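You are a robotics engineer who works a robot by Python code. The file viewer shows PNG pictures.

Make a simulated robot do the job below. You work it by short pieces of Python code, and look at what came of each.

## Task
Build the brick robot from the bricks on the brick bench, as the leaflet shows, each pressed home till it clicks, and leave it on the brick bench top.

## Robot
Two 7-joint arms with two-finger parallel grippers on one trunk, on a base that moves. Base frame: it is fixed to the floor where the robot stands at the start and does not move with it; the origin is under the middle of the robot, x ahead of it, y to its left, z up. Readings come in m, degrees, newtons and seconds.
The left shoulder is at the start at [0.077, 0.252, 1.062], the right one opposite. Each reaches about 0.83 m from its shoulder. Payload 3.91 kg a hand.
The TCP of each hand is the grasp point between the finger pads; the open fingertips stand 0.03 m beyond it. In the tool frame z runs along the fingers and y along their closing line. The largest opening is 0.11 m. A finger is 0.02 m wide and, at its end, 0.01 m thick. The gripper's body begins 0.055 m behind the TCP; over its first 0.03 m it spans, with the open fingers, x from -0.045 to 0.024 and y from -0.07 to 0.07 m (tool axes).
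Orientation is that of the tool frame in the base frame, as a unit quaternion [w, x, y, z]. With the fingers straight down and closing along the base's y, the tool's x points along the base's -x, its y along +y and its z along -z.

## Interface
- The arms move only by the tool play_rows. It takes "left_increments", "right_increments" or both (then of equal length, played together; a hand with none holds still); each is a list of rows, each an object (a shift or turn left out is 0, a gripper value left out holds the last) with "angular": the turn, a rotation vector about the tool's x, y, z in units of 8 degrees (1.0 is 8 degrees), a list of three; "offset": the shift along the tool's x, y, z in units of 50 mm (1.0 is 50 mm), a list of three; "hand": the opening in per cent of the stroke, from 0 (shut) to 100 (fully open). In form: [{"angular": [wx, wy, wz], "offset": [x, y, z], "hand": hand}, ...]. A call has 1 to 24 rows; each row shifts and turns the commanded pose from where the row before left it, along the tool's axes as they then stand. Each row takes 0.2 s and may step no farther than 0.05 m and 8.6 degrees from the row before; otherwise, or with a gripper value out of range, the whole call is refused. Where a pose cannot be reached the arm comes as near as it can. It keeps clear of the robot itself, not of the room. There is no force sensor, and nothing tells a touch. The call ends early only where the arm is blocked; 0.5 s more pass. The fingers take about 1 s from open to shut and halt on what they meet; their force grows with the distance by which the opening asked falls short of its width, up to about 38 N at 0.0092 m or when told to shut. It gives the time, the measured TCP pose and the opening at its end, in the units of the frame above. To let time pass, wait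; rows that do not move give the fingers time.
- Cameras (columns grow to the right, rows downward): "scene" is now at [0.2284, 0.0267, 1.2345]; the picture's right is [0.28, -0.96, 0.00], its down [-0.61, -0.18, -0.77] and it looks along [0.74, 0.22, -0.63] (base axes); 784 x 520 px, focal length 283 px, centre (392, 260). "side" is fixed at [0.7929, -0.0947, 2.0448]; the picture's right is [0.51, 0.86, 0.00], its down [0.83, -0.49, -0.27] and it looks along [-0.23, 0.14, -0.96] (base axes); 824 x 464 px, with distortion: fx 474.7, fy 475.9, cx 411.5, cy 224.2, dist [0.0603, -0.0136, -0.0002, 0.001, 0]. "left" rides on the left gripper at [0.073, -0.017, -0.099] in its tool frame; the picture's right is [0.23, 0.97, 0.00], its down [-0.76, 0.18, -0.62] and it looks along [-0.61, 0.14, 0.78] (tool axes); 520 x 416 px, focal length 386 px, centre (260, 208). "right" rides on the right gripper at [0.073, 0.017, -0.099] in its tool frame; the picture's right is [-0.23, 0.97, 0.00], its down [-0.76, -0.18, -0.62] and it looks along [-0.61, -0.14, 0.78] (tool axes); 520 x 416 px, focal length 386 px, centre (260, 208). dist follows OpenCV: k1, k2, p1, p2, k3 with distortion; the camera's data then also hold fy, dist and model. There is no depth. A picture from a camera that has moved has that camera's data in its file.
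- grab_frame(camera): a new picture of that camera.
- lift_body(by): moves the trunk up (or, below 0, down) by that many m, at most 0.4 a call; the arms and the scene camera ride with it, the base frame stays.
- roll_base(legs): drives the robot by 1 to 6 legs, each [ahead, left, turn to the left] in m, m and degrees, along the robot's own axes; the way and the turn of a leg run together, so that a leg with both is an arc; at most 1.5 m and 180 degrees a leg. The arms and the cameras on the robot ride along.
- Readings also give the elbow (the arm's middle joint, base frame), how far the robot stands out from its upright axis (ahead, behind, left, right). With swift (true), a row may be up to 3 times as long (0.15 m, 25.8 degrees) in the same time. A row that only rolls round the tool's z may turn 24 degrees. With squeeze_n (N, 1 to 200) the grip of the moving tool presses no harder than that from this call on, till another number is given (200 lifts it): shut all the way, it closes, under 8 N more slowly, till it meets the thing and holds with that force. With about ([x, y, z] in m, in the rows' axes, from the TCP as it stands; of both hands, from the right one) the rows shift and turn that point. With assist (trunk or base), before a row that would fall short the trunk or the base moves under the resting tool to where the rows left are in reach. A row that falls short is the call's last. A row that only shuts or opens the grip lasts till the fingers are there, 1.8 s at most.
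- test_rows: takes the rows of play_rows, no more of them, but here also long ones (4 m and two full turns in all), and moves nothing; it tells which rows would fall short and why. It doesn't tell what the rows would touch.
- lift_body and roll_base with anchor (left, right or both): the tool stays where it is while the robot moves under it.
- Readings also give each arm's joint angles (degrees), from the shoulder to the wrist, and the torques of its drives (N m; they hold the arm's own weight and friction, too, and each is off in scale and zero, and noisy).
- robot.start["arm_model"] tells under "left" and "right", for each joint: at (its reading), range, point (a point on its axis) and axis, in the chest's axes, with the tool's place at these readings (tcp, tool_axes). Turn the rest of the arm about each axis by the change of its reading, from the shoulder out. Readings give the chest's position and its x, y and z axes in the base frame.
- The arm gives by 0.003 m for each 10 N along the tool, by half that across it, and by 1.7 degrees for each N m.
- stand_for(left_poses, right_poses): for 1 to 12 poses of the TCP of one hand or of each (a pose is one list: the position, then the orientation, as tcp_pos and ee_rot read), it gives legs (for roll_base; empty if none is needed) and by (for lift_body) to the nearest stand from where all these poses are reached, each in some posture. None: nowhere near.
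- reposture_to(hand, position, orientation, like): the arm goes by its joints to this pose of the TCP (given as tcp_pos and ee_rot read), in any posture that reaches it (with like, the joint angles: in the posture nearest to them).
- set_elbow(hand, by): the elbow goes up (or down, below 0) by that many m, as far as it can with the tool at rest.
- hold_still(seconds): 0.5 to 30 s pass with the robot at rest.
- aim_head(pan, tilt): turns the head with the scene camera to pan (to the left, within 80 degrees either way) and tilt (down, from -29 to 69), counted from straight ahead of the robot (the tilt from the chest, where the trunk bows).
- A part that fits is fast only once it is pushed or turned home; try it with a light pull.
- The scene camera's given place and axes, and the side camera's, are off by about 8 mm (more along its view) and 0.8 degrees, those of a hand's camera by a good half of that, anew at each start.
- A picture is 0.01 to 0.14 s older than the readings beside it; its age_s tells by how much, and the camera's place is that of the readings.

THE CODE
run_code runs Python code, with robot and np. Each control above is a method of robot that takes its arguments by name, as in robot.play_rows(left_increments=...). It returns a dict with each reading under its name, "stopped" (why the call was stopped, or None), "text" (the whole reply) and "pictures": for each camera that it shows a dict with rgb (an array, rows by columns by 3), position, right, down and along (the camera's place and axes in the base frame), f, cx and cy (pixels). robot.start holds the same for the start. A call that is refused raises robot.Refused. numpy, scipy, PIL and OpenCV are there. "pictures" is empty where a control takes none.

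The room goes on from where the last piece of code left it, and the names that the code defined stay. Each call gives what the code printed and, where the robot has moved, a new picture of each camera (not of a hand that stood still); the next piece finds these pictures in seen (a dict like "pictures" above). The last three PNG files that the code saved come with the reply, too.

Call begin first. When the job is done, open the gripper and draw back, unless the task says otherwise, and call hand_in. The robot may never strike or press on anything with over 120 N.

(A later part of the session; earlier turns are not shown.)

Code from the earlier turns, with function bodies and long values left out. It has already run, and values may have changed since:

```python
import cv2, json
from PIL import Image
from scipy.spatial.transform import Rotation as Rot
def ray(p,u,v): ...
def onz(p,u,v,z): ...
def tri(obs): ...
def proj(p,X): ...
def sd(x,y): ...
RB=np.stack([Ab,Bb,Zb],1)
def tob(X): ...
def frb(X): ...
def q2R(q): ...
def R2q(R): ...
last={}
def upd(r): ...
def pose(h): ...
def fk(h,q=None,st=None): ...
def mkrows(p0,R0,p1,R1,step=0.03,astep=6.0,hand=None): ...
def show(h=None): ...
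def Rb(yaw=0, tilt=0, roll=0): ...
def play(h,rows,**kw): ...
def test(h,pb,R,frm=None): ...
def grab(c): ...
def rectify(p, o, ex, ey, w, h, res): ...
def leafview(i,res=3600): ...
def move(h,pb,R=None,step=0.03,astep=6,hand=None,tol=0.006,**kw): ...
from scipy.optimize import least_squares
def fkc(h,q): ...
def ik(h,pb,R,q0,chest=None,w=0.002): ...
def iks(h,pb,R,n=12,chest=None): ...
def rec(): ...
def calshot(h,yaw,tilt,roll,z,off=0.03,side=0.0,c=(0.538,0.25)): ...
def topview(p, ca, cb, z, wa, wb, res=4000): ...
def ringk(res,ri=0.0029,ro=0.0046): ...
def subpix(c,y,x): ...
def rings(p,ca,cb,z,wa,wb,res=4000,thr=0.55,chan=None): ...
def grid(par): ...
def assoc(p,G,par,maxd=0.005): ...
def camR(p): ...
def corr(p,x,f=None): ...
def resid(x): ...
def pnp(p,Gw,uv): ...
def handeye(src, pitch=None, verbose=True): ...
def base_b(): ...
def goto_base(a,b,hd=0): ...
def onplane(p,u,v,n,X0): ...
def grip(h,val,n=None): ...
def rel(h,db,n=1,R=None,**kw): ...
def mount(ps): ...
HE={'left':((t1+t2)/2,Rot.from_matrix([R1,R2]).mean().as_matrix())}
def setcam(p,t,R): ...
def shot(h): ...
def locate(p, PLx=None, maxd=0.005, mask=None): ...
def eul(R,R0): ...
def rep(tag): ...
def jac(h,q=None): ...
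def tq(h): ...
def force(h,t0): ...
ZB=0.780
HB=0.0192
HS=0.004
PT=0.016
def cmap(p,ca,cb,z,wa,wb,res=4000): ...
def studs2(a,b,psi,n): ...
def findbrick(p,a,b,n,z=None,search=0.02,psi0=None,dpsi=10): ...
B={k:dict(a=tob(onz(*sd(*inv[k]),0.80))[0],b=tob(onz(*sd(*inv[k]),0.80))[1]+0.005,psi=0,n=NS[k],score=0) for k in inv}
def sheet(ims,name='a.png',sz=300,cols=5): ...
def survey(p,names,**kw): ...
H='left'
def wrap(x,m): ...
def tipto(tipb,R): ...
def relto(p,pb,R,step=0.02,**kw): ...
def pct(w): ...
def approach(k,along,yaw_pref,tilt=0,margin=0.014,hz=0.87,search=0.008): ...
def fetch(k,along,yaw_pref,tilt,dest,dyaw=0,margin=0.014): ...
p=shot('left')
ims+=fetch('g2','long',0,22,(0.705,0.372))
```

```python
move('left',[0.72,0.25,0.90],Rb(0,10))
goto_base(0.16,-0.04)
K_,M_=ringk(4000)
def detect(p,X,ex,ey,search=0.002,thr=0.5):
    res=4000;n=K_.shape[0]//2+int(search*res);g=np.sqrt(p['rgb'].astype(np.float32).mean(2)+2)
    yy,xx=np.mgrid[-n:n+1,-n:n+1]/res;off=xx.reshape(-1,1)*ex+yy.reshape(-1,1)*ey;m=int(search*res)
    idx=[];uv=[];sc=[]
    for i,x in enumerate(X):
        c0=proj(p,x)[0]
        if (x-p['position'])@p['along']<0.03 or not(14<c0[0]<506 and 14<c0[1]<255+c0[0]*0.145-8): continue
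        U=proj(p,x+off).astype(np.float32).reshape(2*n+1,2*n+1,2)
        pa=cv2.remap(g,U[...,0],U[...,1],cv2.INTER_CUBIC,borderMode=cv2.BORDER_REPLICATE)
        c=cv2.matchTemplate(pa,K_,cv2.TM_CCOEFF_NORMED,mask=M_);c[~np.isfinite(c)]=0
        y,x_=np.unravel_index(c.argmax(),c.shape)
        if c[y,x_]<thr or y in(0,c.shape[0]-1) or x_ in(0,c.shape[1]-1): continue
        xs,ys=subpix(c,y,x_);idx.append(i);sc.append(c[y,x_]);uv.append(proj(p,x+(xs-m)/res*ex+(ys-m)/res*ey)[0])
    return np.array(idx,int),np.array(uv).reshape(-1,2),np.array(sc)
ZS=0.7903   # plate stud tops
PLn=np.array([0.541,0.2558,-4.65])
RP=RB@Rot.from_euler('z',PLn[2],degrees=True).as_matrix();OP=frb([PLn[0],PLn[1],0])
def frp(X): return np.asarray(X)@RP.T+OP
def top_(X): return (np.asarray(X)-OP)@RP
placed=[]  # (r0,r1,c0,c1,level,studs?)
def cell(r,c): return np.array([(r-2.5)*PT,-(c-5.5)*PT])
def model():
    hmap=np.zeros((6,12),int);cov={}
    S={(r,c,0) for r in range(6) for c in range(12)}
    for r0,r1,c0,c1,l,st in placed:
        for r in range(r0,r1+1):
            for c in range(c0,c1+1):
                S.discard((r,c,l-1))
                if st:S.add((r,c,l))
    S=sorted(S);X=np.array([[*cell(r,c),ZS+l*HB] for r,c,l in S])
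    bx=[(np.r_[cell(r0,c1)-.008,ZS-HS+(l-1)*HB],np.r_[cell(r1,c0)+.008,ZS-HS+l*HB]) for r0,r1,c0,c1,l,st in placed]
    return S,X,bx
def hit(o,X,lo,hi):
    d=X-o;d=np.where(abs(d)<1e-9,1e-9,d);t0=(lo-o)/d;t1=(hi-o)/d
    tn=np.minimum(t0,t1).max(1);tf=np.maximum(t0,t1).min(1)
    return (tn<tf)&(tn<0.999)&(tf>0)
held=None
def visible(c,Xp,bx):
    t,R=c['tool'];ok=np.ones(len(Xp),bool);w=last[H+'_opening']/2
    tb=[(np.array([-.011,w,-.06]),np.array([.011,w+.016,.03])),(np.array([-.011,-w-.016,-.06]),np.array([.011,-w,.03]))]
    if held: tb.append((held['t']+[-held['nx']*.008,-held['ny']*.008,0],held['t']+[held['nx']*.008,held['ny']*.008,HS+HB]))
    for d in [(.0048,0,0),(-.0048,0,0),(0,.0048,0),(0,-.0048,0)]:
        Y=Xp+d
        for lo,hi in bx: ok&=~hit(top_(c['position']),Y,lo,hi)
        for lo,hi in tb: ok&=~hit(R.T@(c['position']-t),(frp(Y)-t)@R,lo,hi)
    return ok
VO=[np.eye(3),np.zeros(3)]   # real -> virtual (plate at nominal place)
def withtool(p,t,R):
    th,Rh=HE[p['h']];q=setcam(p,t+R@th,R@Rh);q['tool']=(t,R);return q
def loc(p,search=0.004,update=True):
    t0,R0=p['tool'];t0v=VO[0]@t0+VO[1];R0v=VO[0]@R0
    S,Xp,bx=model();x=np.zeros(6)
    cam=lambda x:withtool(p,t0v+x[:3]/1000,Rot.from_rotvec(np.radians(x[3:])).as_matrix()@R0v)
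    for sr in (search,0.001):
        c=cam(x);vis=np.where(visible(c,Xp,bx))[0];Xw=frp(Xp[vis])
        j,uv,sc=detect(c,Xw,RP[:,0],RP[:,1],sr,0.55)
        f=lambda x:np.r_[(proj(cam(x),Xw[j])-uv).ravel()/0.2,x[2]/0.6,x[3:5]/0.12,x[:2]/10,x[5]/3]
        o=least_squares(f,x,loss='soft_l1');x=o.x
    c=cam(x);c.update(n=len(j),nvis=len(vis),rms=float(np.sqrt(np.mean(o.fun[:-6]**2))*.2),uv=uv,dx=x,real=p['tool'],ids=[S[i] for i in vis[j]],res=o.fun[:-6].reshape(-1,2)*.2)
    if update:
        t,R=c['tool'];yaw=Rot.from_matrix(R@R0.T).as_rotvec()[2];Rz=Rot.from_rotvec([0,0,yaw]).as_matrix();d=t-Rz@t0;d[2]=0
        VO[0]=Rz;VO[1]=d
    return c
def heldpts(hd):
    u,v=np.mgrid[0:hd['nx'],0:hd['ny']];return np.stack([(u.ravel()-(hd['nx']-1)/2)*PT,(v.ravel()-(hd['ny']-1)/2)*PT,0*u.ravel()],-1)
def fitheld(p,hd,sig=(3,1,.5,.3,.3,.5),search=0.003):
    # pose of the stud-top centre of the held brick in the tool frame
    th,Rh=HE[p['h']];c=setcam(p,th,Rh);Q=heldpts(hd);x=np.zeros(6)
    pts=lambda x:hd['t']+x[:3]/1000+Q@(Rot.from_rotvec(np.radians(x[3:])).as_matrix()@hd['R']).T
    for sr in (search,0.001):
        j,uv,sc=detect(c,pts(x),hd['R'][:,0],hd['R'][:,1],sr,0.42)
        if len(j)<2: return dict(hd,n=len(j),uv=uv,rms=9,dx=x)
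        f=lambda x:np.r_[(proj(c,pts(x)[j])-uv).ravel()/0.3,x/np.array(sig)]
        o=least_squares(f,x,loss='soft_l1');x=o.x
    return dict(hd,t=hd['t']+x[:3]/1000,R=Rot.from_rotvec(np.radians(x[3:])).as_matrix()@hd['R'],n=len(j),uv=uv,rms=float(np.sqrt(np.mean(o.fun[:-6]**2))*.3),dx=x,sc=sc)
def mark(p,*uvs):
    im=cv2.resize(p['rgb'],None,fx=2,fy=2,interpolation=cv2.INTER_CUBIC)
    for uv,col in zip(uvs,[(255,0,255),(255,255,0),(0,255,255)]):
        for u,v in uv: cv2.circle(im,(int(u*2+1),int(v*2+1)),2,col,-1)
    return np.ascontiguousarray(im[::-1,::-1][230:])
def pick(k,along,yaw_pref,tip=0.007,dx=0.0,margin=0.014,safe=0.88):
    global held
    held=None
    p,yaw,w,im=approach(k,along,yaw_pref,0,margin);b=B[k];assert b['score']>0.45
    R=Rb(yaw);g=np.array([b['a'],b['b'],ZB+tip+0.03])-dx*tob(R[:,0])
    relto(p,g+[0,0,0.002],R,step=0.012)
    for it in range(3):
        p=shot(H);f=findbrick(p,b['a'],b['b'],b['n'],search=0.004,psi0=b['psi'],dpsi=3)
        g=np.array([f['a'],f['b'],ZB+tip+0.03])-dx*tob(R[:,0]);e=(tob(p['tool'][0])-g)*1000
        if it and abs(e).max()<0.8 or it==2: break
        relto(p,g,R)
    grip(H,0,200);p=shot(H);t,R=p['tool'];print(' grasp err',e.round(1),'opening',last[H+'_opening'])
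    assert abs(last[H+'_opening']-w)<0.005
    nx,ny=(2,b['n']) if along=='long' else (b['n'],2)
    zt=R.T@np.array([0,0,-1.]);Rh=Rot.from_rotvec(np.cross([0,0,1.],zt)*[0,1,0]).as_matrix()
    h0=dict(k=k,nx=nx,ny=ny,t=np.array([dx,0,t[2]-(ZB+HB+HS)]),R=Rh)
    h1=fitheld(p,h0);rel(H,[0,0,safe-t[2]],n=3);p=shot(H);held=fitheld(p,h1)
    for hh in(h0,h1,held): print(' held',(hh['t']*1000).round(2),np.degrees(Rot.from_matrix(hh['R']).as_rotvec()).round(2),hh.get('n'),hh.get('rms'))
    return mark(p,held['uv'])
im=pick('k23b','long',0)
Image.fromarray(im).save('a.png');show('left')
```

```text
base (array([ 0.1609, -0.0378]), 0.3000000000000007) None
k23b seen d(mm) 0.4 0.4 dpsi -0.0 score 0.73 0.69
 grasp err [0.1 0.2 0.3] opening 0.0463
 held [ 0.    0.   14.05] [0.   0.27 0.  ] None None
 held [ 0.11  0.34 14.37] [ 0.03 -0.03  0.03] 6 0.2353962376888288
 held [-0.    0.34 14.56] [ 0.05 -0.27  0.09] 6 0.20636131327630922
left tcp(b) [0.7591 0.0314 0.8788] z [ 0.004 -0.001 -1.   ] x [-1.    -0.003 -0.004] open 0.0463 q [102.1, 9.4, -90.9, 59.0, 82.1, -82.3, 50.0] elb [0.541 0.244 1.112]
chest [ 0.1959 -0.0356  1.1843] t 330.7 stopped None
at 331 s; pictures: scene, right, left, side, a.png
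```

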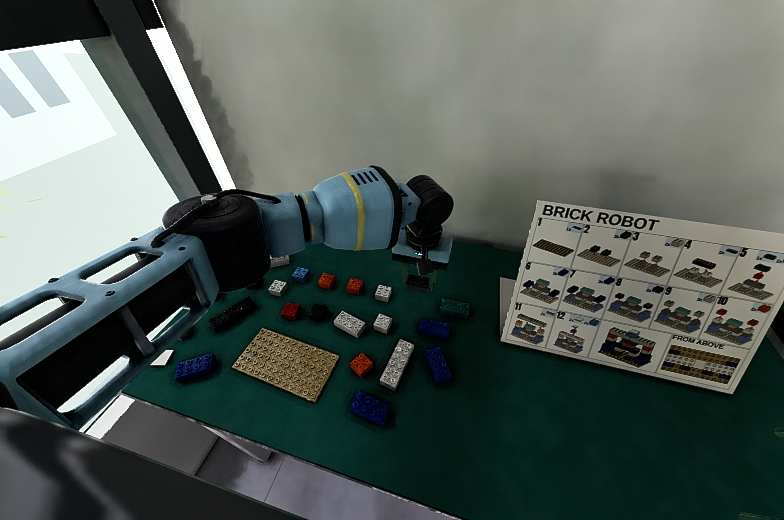

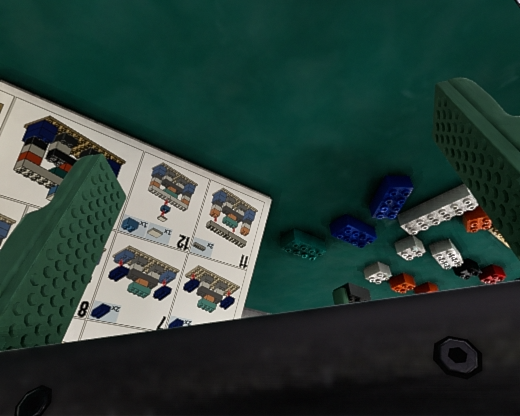

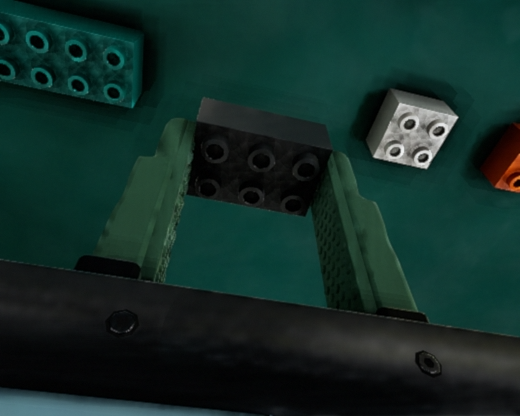

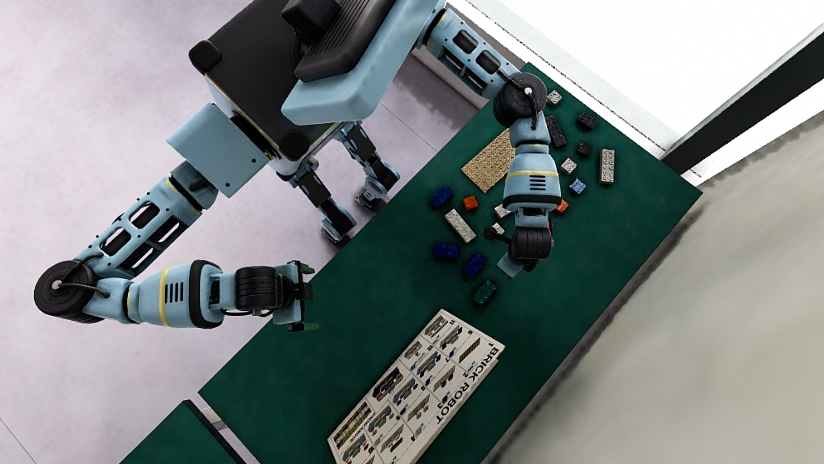

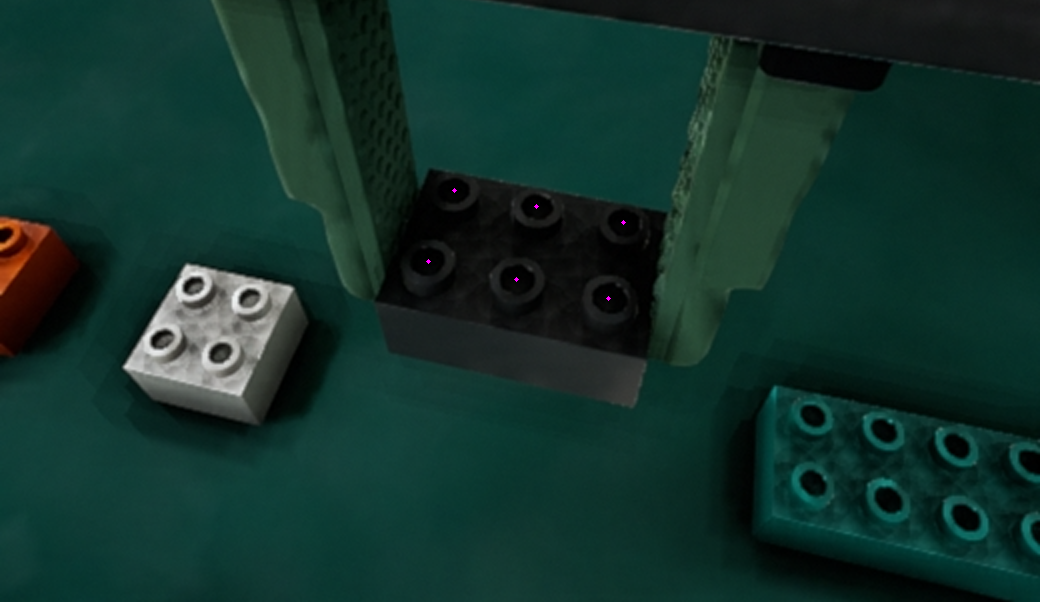

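```python
tg=None
def settarget(r0,r1,c0,c1,l,yaw,st=True):
    global tg
    tg=dict(box=(r0,r1,c0,c1,l,st),X=np.r_[cell((r0+r1)/2,(c0+c1)/2),ZS+l*HB],R=Rb(yaw+PLn[2]))
def toolfor(dz,hd=None):
    hd=hd or held
    R=tg['R']@hd['R'].T;return frp(tg['X']+[0,0,dz])-R@hd['t'],R
def herr(c,hd=None):
    hd=hd or held
    t,R=c['tool'];e=(top_(t+R@hd['t'])-tg['X'])*1000
    return e,np.degrees(Rot.from_matrix(R@hd['R']@tg['R'].T).as_rotvec())@RP
def v2r(t,R): return VO[0].T@(t-VO[1]),VO[0].T@R
def look(tag='',search=0.004):
    c=loc(shot(H),search);e,ea=herr(c)
    print(f"{tag:8s} e {e.round(2)} ang {ea.round(2)} n {c['n']}/{c['nvis']} rms {c['rms']:.2f}");return c,e,ea
def hover(safe=None,gap=0.0015,tol=0.4,nmax=6):
    t,R=v2r(*toolfor(HS+0.014));pb=tob(t);z0=tob(pose(H)[0])[2]
    safe=max(z0,pb[2]) if safe is None else safe
    if safe>z0+0.002: rel(H,[0,0,safe-z0],n=3)
    move(H,[pb[0],pb[1],safe],R,astep=7)
    if safe>pb[2]+0.002: move(H,pb,R,step=0.02)
    c,e,ea=look('high',0.006)
    for it in range(nmax):
        t,R=toolfor(HS+gap+(0.002 if it==0 else 0))
        t0,R0=c['tool']
        if it>1:
            t=t0+0.7*(t-t0);R=Rot.from_rotvec(0.7*Rot.from_matrix(R@R0.T).as_rotvec()).as_matrix()@R0
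        relto(c,tob(t),R,step=0.006)
        c,e,ea=look('servo')
        if it and np.hypot(*e[:2])<tol and abs(ea).max()<0.3 and abs(e[2]-(HS+gap)*1000)<0.8: break
    return c
settarget(1,3,3,4,1,-90)
c=hover()
hh=fitheld(c,held);print(hh['dx'])
Image.fromarray(mark(c,c['uv'],hh['uv'])).save('a.png');show('left')
```

```text
high     e [ 0.81 -0.58 18.52] ang [-0.36 -0.01  0.19] n 27/43 rms 0.11
servo    e [0.28 0.63 8.11] ang [-0.31 -0.06  0.16] n 23/42 rms 0.15
servo    e [-0.32  0.06  5.82] ang [ 0.22  0.11 -0.31] n 23/42 rms 0.17
servo    e [0.2  0.03 5.33] ang [ 0.17  0.09 -0.33] n 23/42 rms 0.16
servo    e [ 0.13 -0.04  5.36] ang [0.18 0.1  0.03] n 23/42 rms 0.15
[ 0.1072 -0.0229 -0.0302  0.0311 -0.1901 -0.0618]
left tcp(b) [0.5349 0.2885 0.8297] z [-0.     0.007 -1.   ] x [0.078 0.997 0.007] open 0.0463 q [97.6, 67.4, -102.8, 121.5, 70.1, -71.1, -36.7] elb [0.358 0.516 1.131]
chest [ 0.1956 -0.0358  1.1846] t 337.1 stopped None
at 337 s; pictures: scene, left, side, a.png
```

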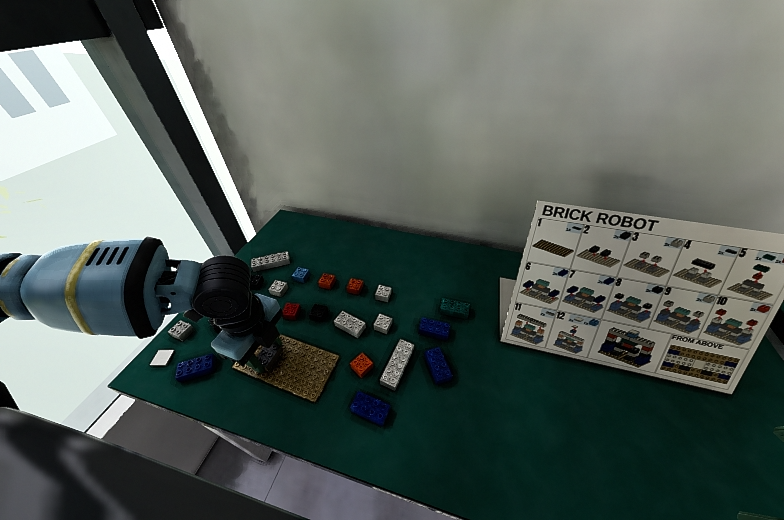

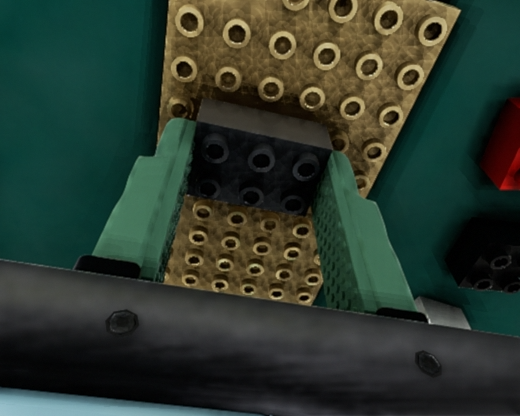

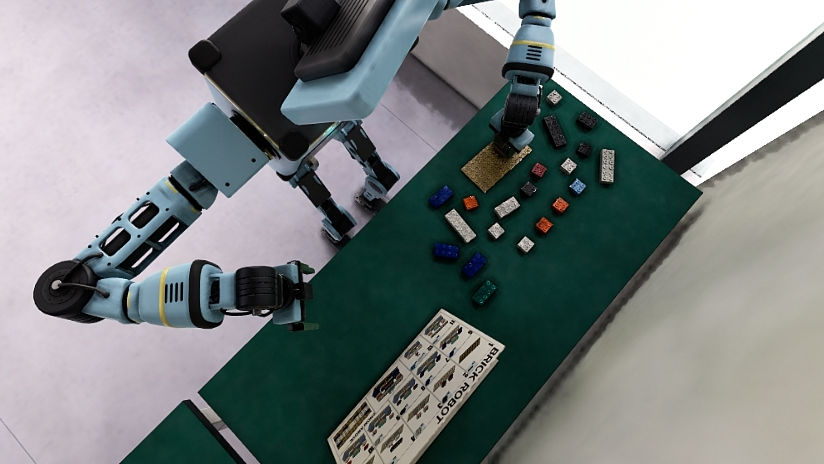

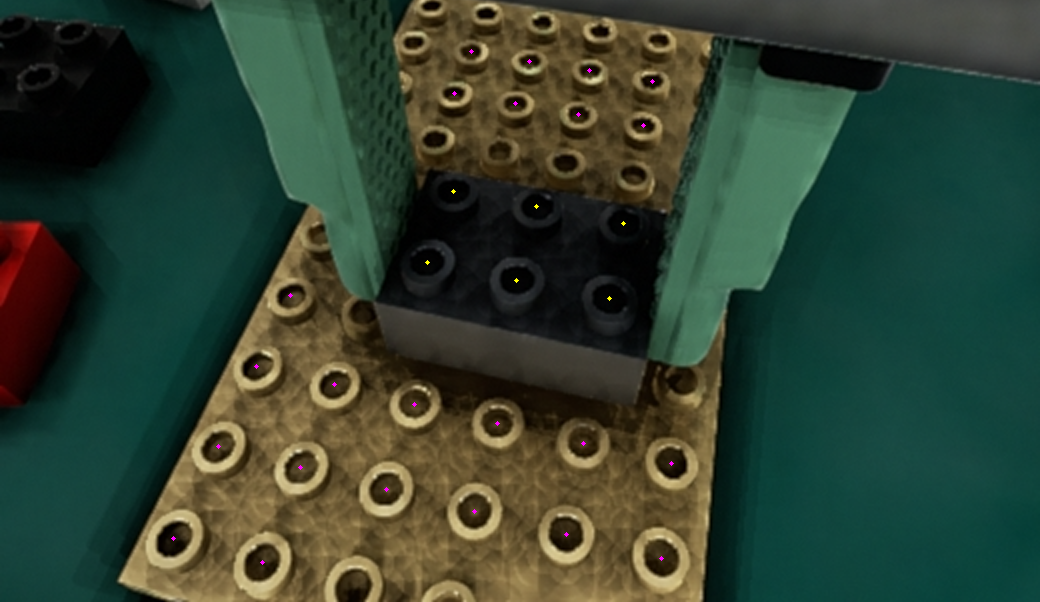

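```python
def zero():
    ts=[]
    for i in range(2): upd(robot.hold_still(seconds=0.5));ts.append(tq(H))
    return np.mean(ts,0)
def down(d,n=1):
    R=pose(H)[1];return rel(H,[0,0,-d],n=n,R=tg['R'])
def pstat(t0,tag=''):
    c=loc(shot(H),0.003);hh=fitheld(c,held,sig=(1,1,1.5,.5,1,.5));e,ea=herr(c);e2,ea2=herr(c,hh);F=force(H,t0)
    print(f"{tag:6s} tool-e {e.round(2)} {ea.round(2)} brick-e {e2.round(2)} {ea2.round(2)} F {F.round(1)} n {c['n']} rms {c['rms']:.2f}/{hh['rms']:.2f}")
    return c,hh,e,e2,F
t0=zero();tot=0
for d in [2.5,1.5,1.5,1.5,1.5,1.5,1.5,1.5,1.5]:
    down(d/1000);tot+=d;c,hh,e,e2,F=pstat(t0,str(tot))
    if F[2]<-22: break
Image.fromarray(mark(c,c['uv'],hh['uv'])).save('a.png')
```

```text
2.5    tool-e [0.19 0.07 3.61] [0.19 0.11 0.19] brick-e [ 0.19 -0.    3.36] [-0.7   0.16  0.13] F [-0.1  0.6 -0.4] n 26 rms 0.16/0.12
4.0    tool-e [0.16 0.01 3.6 ] [0.17 0.09 0.19] brick-e [ 0.15 -0.01  3.43] [-0.71  0.18  0.18] F [ 2.8 -1.6 -8.9] n 26 rms 0.16/0.10
5.5    tool-e [0.13 0.03 3.59] [0.11 0.02 0.2 ] brick-e [ 0.14 -0.04  3.34] [-0.81  0.09  0.16] F [  2.7  -2.1 -12.2] n 26 rms 0.16/0.11
7.0    tool-e [0.15 0.03 3.56] [0.06 0.01 0.18] brick-e [ 0.14 -0.02  3.34] [-0.9   0.08  0.12] F [  3.8  -2.5 -17.4] n 26 rms 0.17/0.12
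8.5    tool-e [0.12 0.08 3.52] [-0.07 -0.06  0.18] brick-e [0.12 0.05 3.33] [-1.07  0.01  0.13] F [  3.8  -2.8 -18.8] n 26 rms 0.16/0.10
10.0   tool-e [ 0.18 -0.67 -0.26] [ 0.04 -0.01  0.09] brick-e [ 0.16 -0.64 -0.32] [-1.1   0.19  0.12] F [  3.2  -0.2 -13.8] n 26 rms 0.17/0.09
11.5   tool-e [ 0.15 -0.68 -0.48] [ 0.05 -0.07  0.08] brick-e [ 0.13 -0.68 -0.52] [-1.44  0.29  0.1 ] F [  2.4   0.6 -15.4] n 26 rms 0.17/0.11
13.0   tool-e [ 0.15 -0.67 -0.52] [ 0.03 -0.07  0.07] brick-e [ 0.12 -0.62 -0.53] [-1.2   0.17  0.09] F [  3.1  -0.6 -18.8] n 26 rms 0.18/0.09
14.5   tool-e [ 0.19 -0.66 -0.61] [-0.03  0.04  0.07] brick-e [ 0.17 -0.63 -0.65] [-1.29  0.27  0.1 ] F [  3.7  -1.3 -22.7] n 26 rms 0.17/0.09
at 342 s; pictures: scene, left, side, a.png
```

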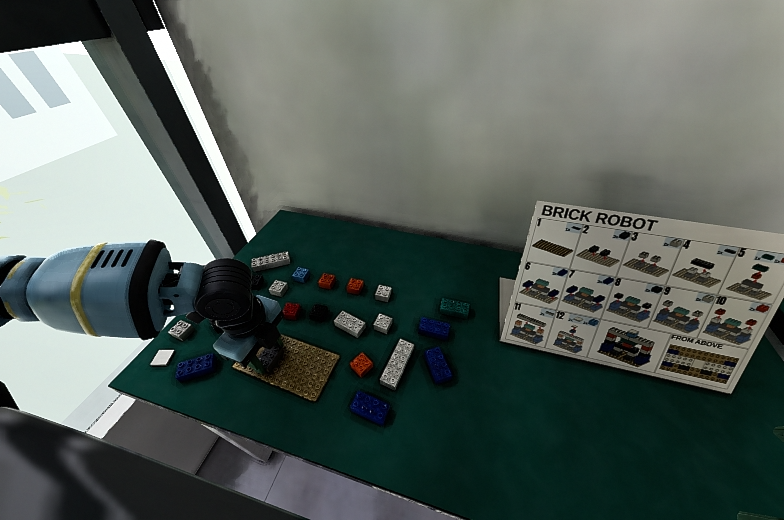

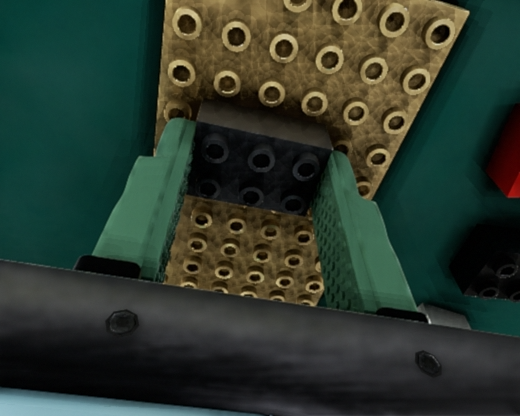

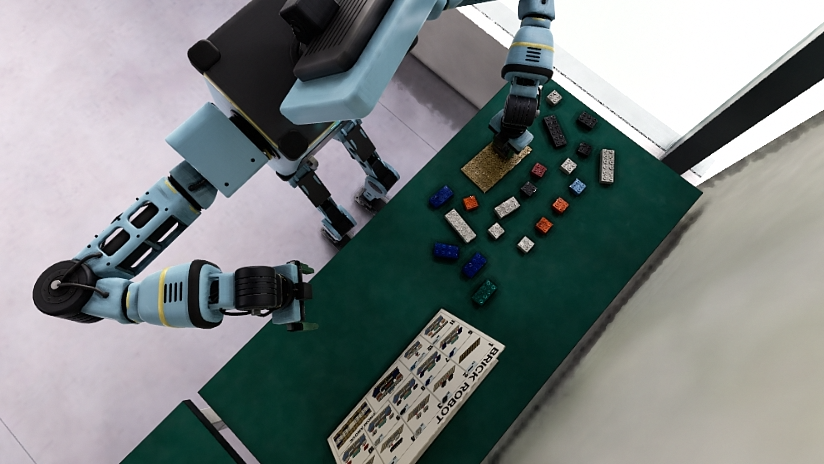

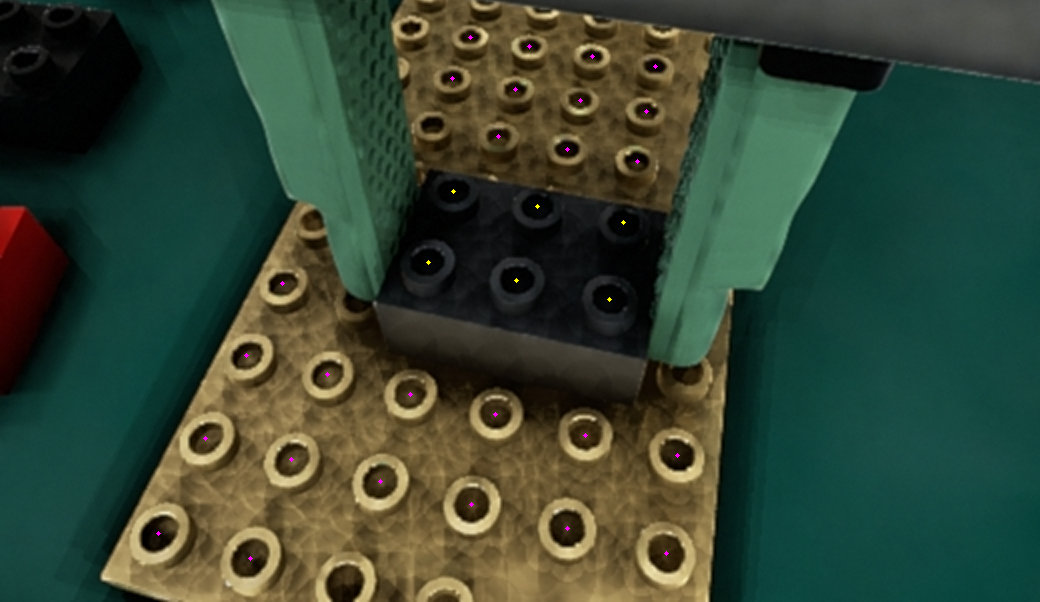

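```python
down(-0.007,2);c,hh,e,e2,F=pstat(t0,'unload');print(tob(c['real'][0])*1000,c['dx'])
down(-0.004,2);c,hh,e,e2,F=pstat(t0,'pull');print(tob(c['real'][0])*1000,c['dx'])
down(0.0035,2);c,hh,e,e2,F=pstat(t0,'back');print(tob(c['real'][0])*1000,c['dx'])
```

```text
unload tool-e [ 0.2  -0.64 -0.64] [-0.07  0.08  0.08] brick-e [ 0.19 -0.66 -0.74] [-1.38  0.35  0.1 ] F [-1.7  2.1 -2. ] n 26 rms 0.17/0.10
[535.2929 288.4094 823.9548] [-0.0173 -0.0306 -0.54    0.0537 -0.0109  0.0034]
pull   tool-e [ 0.19 -0.64 -0.63] [-0.06  0.07  0.08] brick-e [ 0.18 -0.65 -0.69] [-1.28  0.34  0.09] F [-0.4  0.7  1.2] n 26 rms 0.16/0.09
[534.6966 289.2899 825.8429] [ 0.8121 -0.6833 -2.4157 -0.0545  0.0121 -0.1264]
back   tool-e [ 0.19 -0.66 -0.65] [-0.04  0.07  0.07] brick-e [ 0.19 -0.67 -0.76] [-1.37  0.29  0.08] F [ 2.3 -2.7 -6. ] n 26 rms 0.16/0.10
[533.9758 289.573  823.5105] [ 0.7793 -0.0863 -0.1003  0.0381  0.0001  0.013 ]
at 344 s; pictures: scene, side
```

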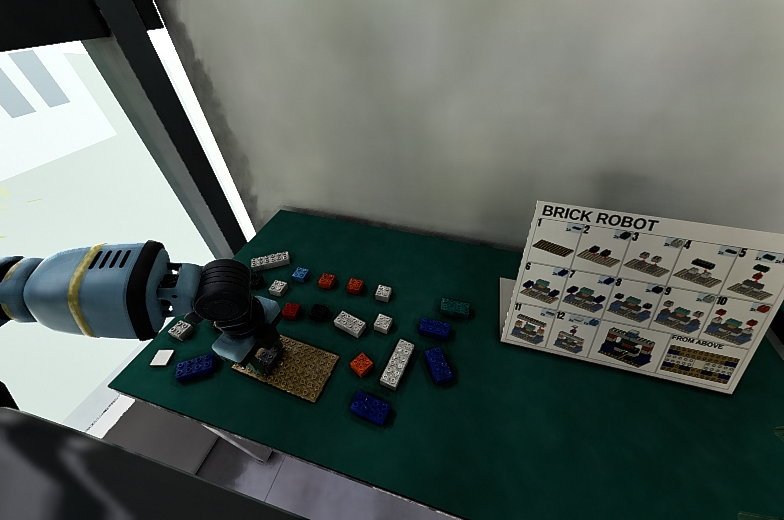

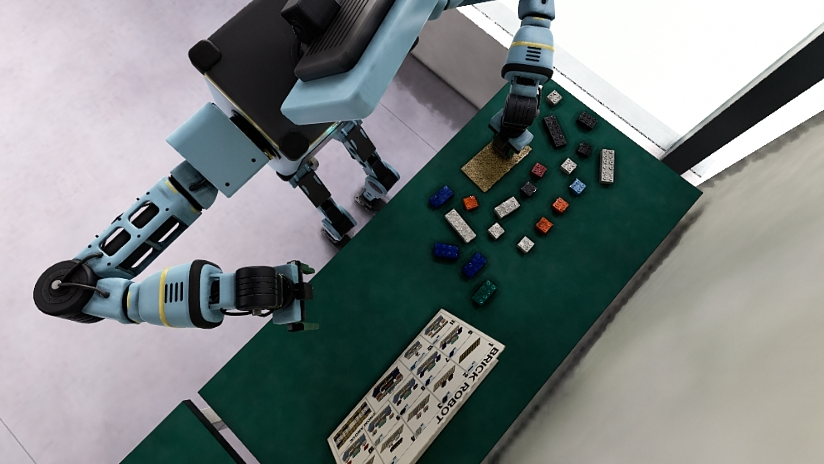

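```python
def release(up=0.03,margin=0.012):
    global held
    w=last[H+'_opening'];grip(H,pct(w+margin+0.0015),200);held=None
    rel(H,[0,0,up],n=3,R=tg['R']);placed.append(tg['box'])
down(-0.0015);release(0.035)
def meas(cs,box):
    # triangulate the studs of a placed brick from several located views; offset from nominal in mm
    r0,r1,c0,c1,l,_=box;Xp=np.array([[*cell(r,c),ZS+l*HB] for r in range(r0,r1+1) for c in range(c0,c1+1)]);ob=[]
    for c in cs:
        vis=np.where(visible(c,Xp,model()[2]))[0]
        j,uv,sc=detect(c,frp(Xp[vis]),RP[:,0],RP[:,1],0.004,0.45);ob.append((c,frp(Xp[vis[j]]),uv))
    f=lambda x:np.concatenate([(proj(c,X+RP@x/1000)-uv).ravel() for c,X,uv in ob if len(X)])
    o=least_squares(f,np.zeros(3),loss='soft_l1',f_scale=.3)
    return o.x.round(2),round(float(np.sqrt(np.mean(o.fun**2))),2),[len(x[1]) for x in ob]
cs=[];bx=placed.pop()
for yaw in (-94,-20,40,85):
    move(H,[0.535,0.288,0.862],Rb(yaw),hand=100);c=loc(shot(H));cs.append(c);print(c['n'],c['rms'],c['dx'].round(2))
placed.append(bx)
print(meas(cs,bx))
for c in cs: print(meas([c],bx))
sheet([mark(c,c['uv']) for c in cs],sz=600,cols=2)
```

```text
54 0.11766085482083269 [-2.09  0.93 -0.94 -0.12  0.02  0.04]
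45 0.14295546780092805 [ 1.69  0.6  -0.33 -0.07  0.09  0.03]
35 0.2134510796972704 [-1.59 -1.03 -0.33 -0.05  0.07 -0.08]
31 0.16815825980779445 [ 0.25  0.3  -0.02  0.04  0.05  0.12]
(array([ 0.01, -0.05,  0.08]), 0.25, [6, 6, 6, 6])
(array([0.01, 0.06, 0.23]), 0.1, [6])
(array([-0.06, -0.09,  0.19]), 0.19, [6])
(array([-0.25, -0.5 ,  1.15]), 0.2, [6])
(array([ 0.06, -0.3 ,  0.61]), 0.33, [6])
at 354 s; pictures: scene, left, side, a.png
```

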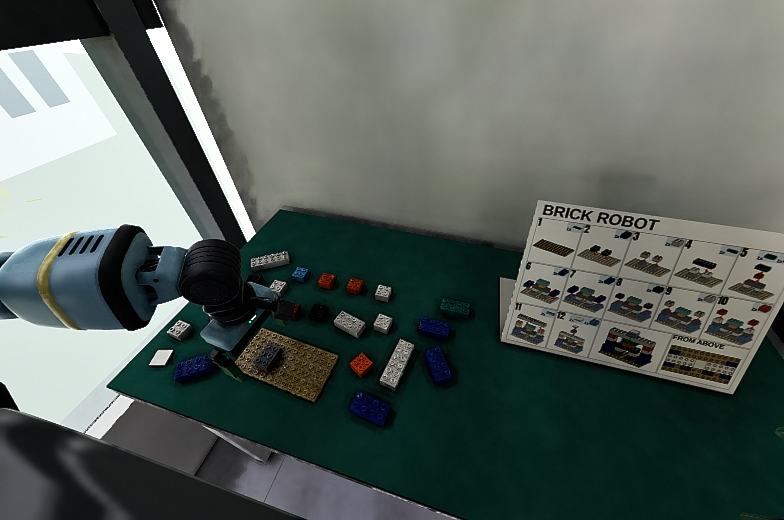

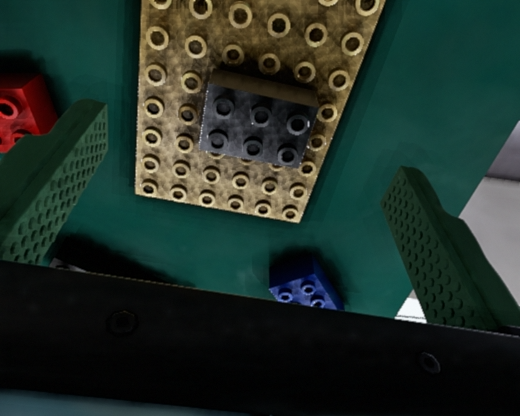

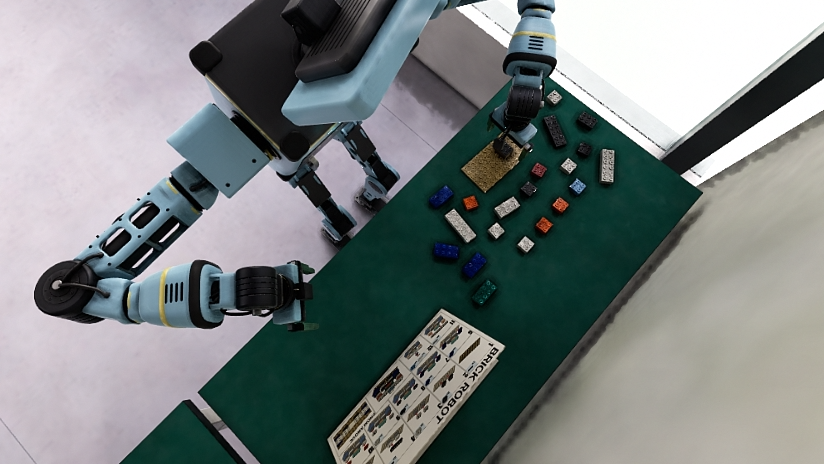

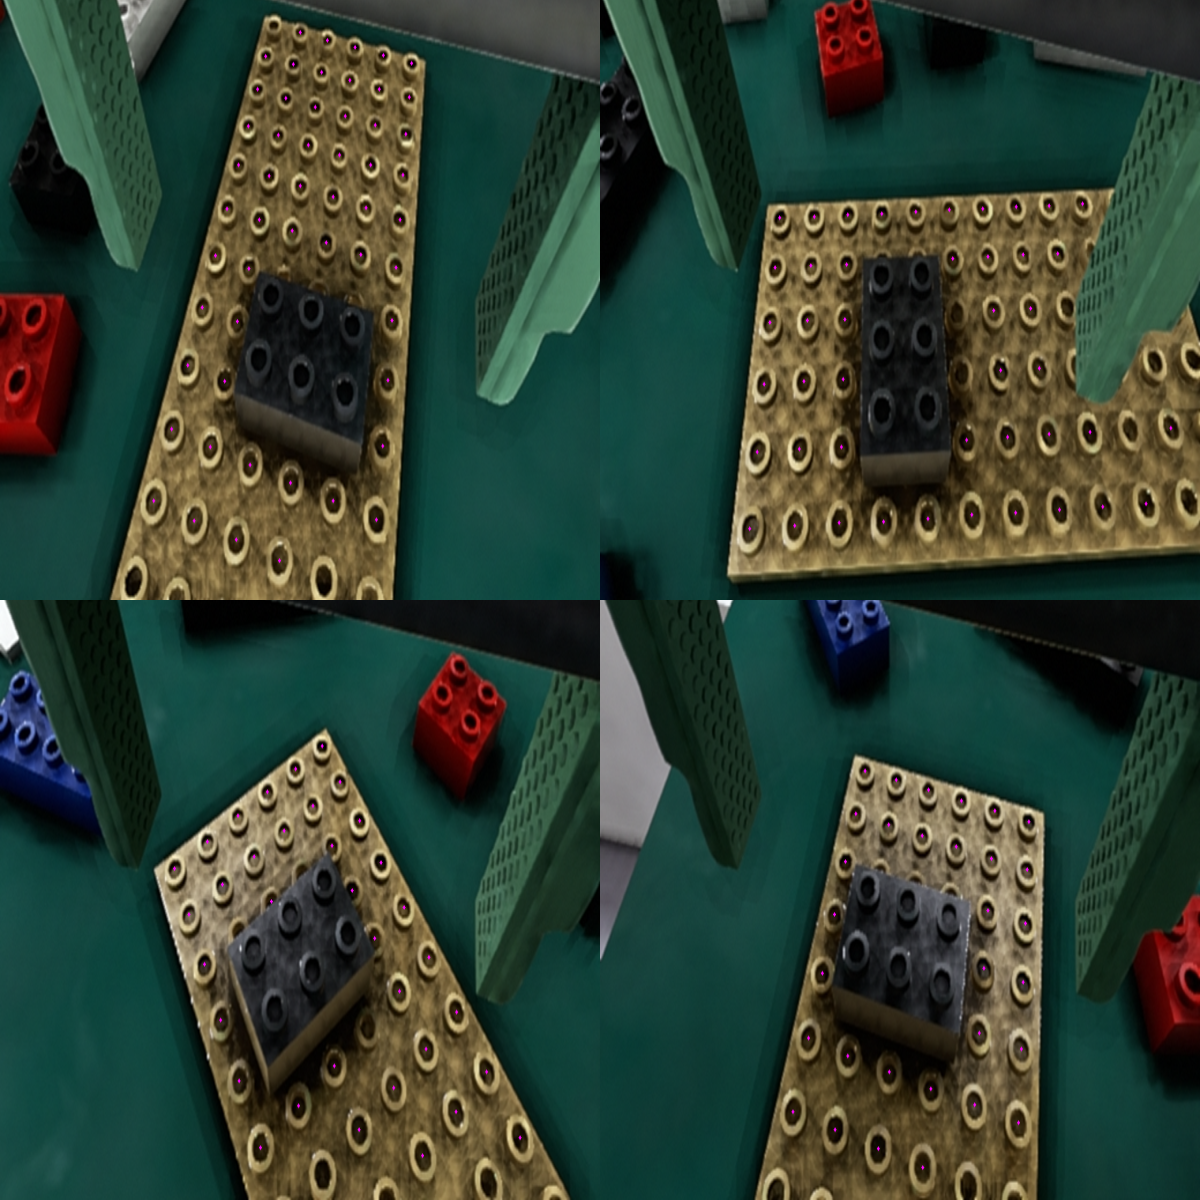

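```python
def pick(k,along,yaw_pref,tip=0.007,dx=0.0,margin=0.014,safe=0.88):
    global held
    held=None
    p,yaw,w,im=approach(k,along,yaw_pref,0,margin);b=B[k];assert b['score']>0.42
    R=Rb(yaw);g=np.array([b['a'],b['b'],ZB+tip+0.03])-dx*tob(R[:,0])
    relto(p,g+[0,0,0.002],R,step=0.012);zs=[]
    for it in range(4):
        p=shot(H);f=findbrick(p,b['a'],b['b'],b['n'],search=0.004,psi0=b['psi'],dpsi=3)
        g=np.array([f['a'],f['b'],ZB+tip+0.03])-dx*tob(R[:,0]);e=(tob(p['tool'][0])-g)*1000
        if it and abs(e).max()<0.8 or it==3: break
        relto(p,g,R)
    grip(H,0,200);p=shot(H);t,R=p['tool'];print(' grasp err',e.round(1),'opening',last[H+'_opening'])
    assert abs(last[H+'_opening']-w)<0.005
    nx,ny=(2,b['n']) if along=='long' else (b['n'],2)
    zt=R.T@np.array([0,0,-1.]);Rh=Rot.from_rotvec(np.cross([0,0,1.],zt)*[0,1,0]).as_matrix()
    h0=dict(k=k,nx=nx,ny=ny,t=np.array([dx,0.0001,t[2]-0.0003-(ZB+HB+HS)]),R=Rh)
    sg=(3,.2,.2,.1,.1,.2)
    h1=fitheld(p,h0,sg);rel(H,[0,0,safe-t[2]],n=max(3,int((safe-t[2])/0.03)+1));p=shot(H);held=fitheld(p,h0,sg)
    for hh in(h0,h1,held): print(' held',(hh['t']*1000).round(2),np.degrees(Rot.from_matrix(hh['R']).as_rotvec()).round(2),hh.get('n'),hh.get('rms'))
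    assert held['n']>=2
    return mark(p,held['uv'])
logs=[]
def press(fmax=36,pull=True,stat=None):
    stat=stat or pstat
    t0=zero();tot=0;z0=None;clicked=False
    for i in range(16):
        d=2.5 if i==0 else 2.0
        down(d/1000);tot+=d;c,hh,e,e2,F=stat(t0,str(tot))
        if clicked: break
        if z0 is None and F[2]<-4 and e[2]>2.2: z0=e[2]
        if (z0 is not None and z0-e[2]>2.8) or e[2]<1.0: clicked=True;ec=e
        if F[2]<-fmax: break
    im=mark(c,c['uv'],hh['uv'])
    back=min(tot,abs(F[2])/2.9)
    down(-back/1000,2);c,hh,e,e2,F=stat(t0,'unload')
    if clicked and pull:
        zr=tob(c['real'][0])[2];up=2.5+max(0,-F[2])/2.6
        down(-up/1000,2);c2,hh,e3,e4,F=stat(t0,'pull');rise=(tob(c2['real'][0])[2]-zr)*1000
        print('  pull: tool rose %.1f mm, against the plate %.2f mm'%(rise,e3[2]-e[2]))
        down((max(rise,0)+0.7)/1000,2)
    logs.append((held['k'],clicked,z0,e.round(2)));print('CLICKED' if clicked else 'NOT SEATED',logs[-1])
    return clicked,im
move(H,[0.60,0.36,0.89],Rb(-20));show('left')
im1=pick('k23a','long',-90);show('left')
settarget(1,3,7,8,1,-90)
c=hover();hh=fitheld(c,held)
sheet([im1,mark(c,c['uv'],hh['uv'])],sz=600,cols=2)
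```

```text
left tcp(b) [0.6    0.3603 0.8913] z [ 0.002 -0.001 -1.   ] x [-0.939  0.345 -0.002] open 0.1099 q [101.0, 70.8, -92.5, 108.4, 82.0, -78.4, 17.9] elb [0.347 0.524 1.147]
chest [ 0.1952 -0.0343  1.1827] t 358.0 stopped None
k23a seen d(mm) 1.8 0.2 dpsi 0.1 score 0.75 0.72
 grasp err [ 0.2 -0.6 -0.5] opening 0.0467
 held [ 0.    0.1  13.21] [0.   0.04 0.  ] None None
 held [ 0.55  0.14 13.27] [0.01 0.01 0.02] 6 0.29920167937128933
 held [ 0.54  0.15 13.27] [0.   0.01 0.01] 6 0.3287887798166262
left tcp(b) [0.6563 0.5209 0.8814] z [ 0.  0. -1.] x [-0.094  0.996  0.   ] open 0.0467 q [100.8, 68.4, -91.9, 73.6, 89.5, -76.3, -79.7] elb [0.358 0.516 1.144]
chest [ 0.1962 -0.0355  1.1836] t 365.5 stopped None
high     e [-0.13  0.95 16.76] ang [ 0.04 -0.1  -0.01] n 17/43 rms 0.10
servo    e [-0.35 -0.43  8.16] ang [ 0.09 -0.05 -0.02] n 16/42 rms 0.14
servo    e [ 0.46 -0.18  5.38] ang [-0.09  0.49 -0.03] n 16/42 rms 0.16
servo    e [ 0.31 -0.34  5.41] ang [ 0.07 -0.01 -0.04] n 16/42 rms 0.15
servo    e [ 0.2  -0.31  5.31] ang [ 0.1  -0.01 -0.01] n 16/42 rms 0.19
at 371 s; pictures: scene, left, side, a.png
```

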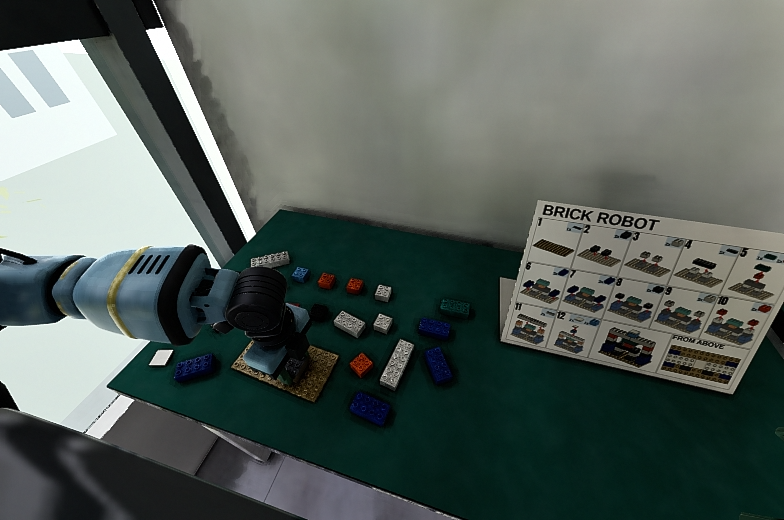

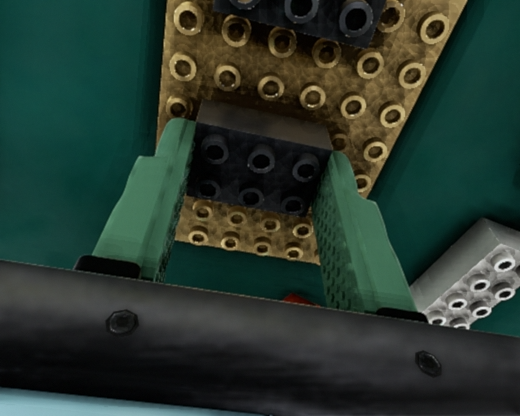

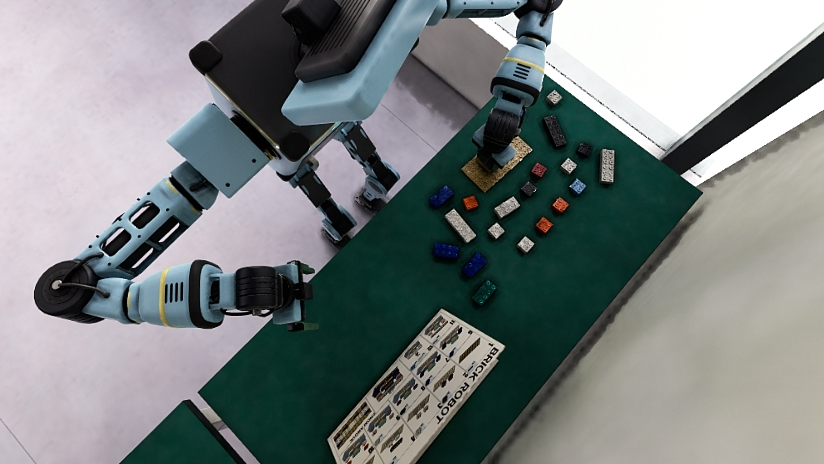

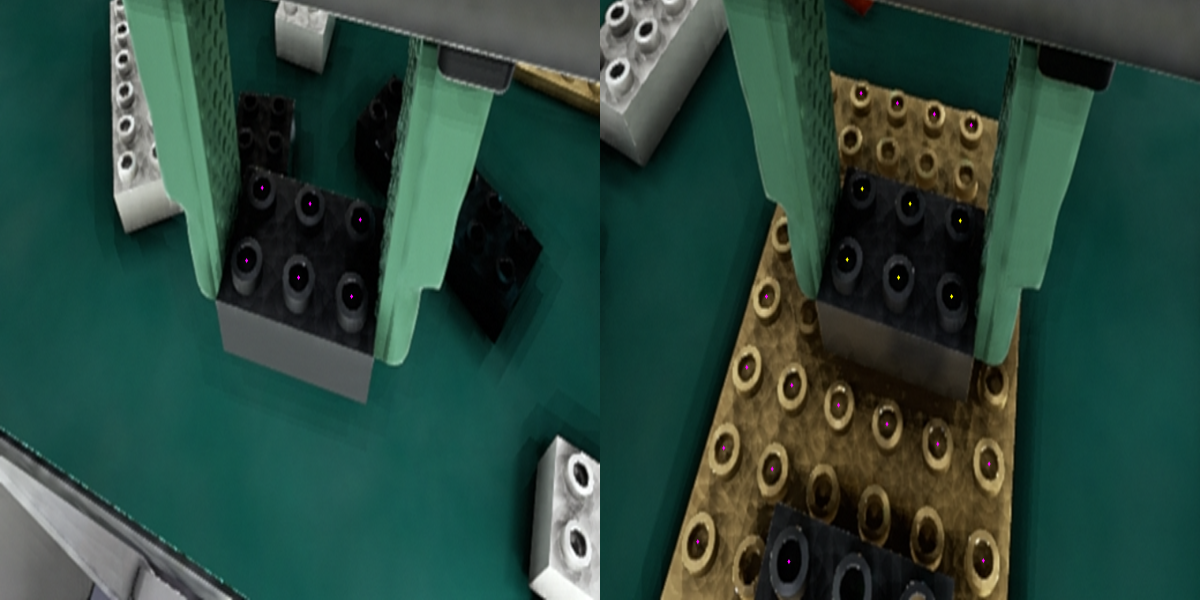

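```python
ok,im=press()
if ok: release(0.035)
used={'k23a','k23b'}
def rect(a,b,psi,L,W):
    c,s_=np.cos(np.radians(psi)),np.sin(np.radians(psi))
    return np.array([[a+c*u-s_*v,b+s_*u+c*v] for u,v in[(-L/2,-W/2),(L/2,-W/2),(L/2,W/2),(-L/2,W/2)]])
def pdist(P,Q):
    best=-9
    for A in(P,Q):
        for i in range(2):
            d=A[i+1]-A[i];d/=np.linalg.norm(d);p,q=P@d,Q@d;best=max(best,q.min()-p.max(),p.min()-q.max())
    return best
def clearance(k,along,yaw_pref,margin=0.014):
    b=B[k];m=90 if b['n']==2 else 180
    yaw=yaw_pref+wrap((b['psi']-90 if along=='long' else b['psi'])-yaw_pref,m);w=(b['n'] if along=='long' else 2)*PT
    F=rect(b['a'],b['b'],yaw+90,w+margin+0.028,0.02)
    d={j:pdist(F,rect(o['a'],o['b'],o['psi'],o['n']*PT,2*PT)) for j,o in B.items() if j!=k and j not in used}
    d['plate']=pdist(F,rect(PLn[0],PLn[1],PLn[2],.096,.192));j=min(d,key=d.get)
    return round(yaw),j,round(d[j]*1000,1)
for k in B:
    if k in used or k in('red','g24'):continue
    print(k,[(al,clearance(k,al,y)) for al,y in ([('long',0),('long',-90)] if B[k]['n']==2 else [('long',-30),('short',-30)])])
Image.fromarray(im).save('a.png')
```

```text
2.5    tool-e [0.01 0.09 3.58] [ 0.12 -0.01 -0.09] brick-e [ 0.14 -0.53  2.65] [-1.05  0.03  0.04] F [ 0.3 -1.1 -2.2] n 19 rms 0.16/0.09
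4.5    tool-e [-0.02  0.08  3.32] [ 0.16 -0.05 -0.11] brick-e [ 0.12 -0.64  2.25] [-1.22  0.   -0.08] F [ 1.8 -2.1 -8.9] n 19 rms 0.17/0.09
6.5    tool-e [0.01 0.06 3.17] [ 0.21 -0.03 -0.1 ] brick-e [ 0.14 -0.66  2.09] [-1.17  0.01 -0.06] F [  2.5  -2.7 -12.2] n 19 rms 0.17/0.10
8.5    tool-e [-0.02  0.05  2.92] [ 0.23 -0.09 -0.12] brick-e [ 0.11 -0.67  1.85] [-1.14 -0.08 -0.08] F [  2.4  -2.7 -13.2] n 19 rms 0.18/0.08
10.5   tool-e [0.02 0.02 0.44] [ 0.21 -0.03 -0.09] brick-e [ 0.17 -0.69 -0.57] [-1.26  0.09  0.06] F [  3.2  -2.7 -14.9] n 19 rms 0.15/0.16
12.5   tool-e [0.02 0.03 0.15] [ 0.19 -0.04 -0.1 ] brick-e [ 0.14 -0.59 -0.77] [-0.98  0.03  0.01] F [  3.5  -3.7 -18.5] n 19 rms 0.16/0.12
unload tool-e [0.03 0.04 0.11] [ 0.15 -0.01 -0.1 ] brick-e [ 0.14 -0.58 -0.81] [-1.    0.03  0.05] F [-0.9  0.2 -0.9] n 19 rms 0.15/0.11
pull   tool-e [0.02 0.05 0.08] [ 0.11 -0.04 -0.09] brick-e [ 0.15 -0.58 -0.86] [-1.03  0.03  0.09] F [ 0.9 -0.6  0.1] n 19 rms 0.15/0.14
  pull: tool rose 2.3 mm, against the plate -0.03 mm
CLICKED ('k23a', True, np.float64(3.315011504015586), array([0.03, 0.04, 0.11]))
tile [('long', (0, 'bl1', np.float64(0.7))), ('long', (-90, 'g1', np.float64(6.4)))]
g1 [('long', (-6, 'k26', np.float64(28.2))), ('long', (-96, 'tile', np.float64(7.2)))]
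bl1 [('long', (36, 'tile', np.float64(9.8))), ('short', (-54, 'tile', np.float64(27.4)))]
k26 [('long', (-119, 'g2', np.float64(19.7))), ('short', (-29, 'plate', np.float64(46.4)))]
k22a [('long', (13, 'g2', np.float64(16.3))), ('long', (-77, 'g26a', np.float64(9.3)))]
g26a [('long', (35, 'k22a', np.float64(32.5))), ('short', (-55, 'k22a', np.float64(20.7)))]
k22b [('long', (1, 'g24', np.float64(10.5))), ('long', (-89, 'red', np.float64(35.7)))]
g2 [('long', (0, 'k22a', np.float64(14.5))), ('long', (-90, 'lb', np.float64(6.0)))]
bl2 [('long', (-1, 'bl4', np.float64(35.3))), ('short', (-91, 'bl4', np.float64(11.5)))]
lb [('long', (0, 'o2', np.float64(23.0))), ('long', (-90, 'g2', np.float64(6.0)))]
o2 [('long', (0, 'o3', np.float64(22.2))), ('long', (-90, 'k22b', np.float64(43.3)))]
o3 [('long', (1, 'g3', np.float64(21.2))), ('long', (-89, 'k22b', np.float64(42.9)))]
g3 [('long', (0, 'o3', np.float64(21.2))), ('long', (-90, 'g4', np.float64(27.9)))]
teal [('long', (0, 'bl2', np.float64(40.0))), ('short', (-90, 'bl2', np.float64(13.9)))]
g4 [('long', (-8, 'g24', np.float64(7.9))), ('long', (-98, 'g24', np.float64(24.3)))]
o1 [('long', (-29, 'g26b', np.float64(10.0))), ('long', (-119, 'bl3', np.float64(25.8)))]
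bl3 [('long', (-7, 'o1', np.float64(35.0))), ('short', (-97, 'g26b', np.float64(12.0)))]
g26b [('long', (-100, 'bl3', np.float64(11.5))), ('short', (-10, 'o1', np.float64(15.4)))]
bl4 [('long', (-58, 'bl2', np.float64(15.1))), ('short', (32, 'g26b', np.float64(24.2)))]
at 379 s; pictures: scene, left, side, a.png
```

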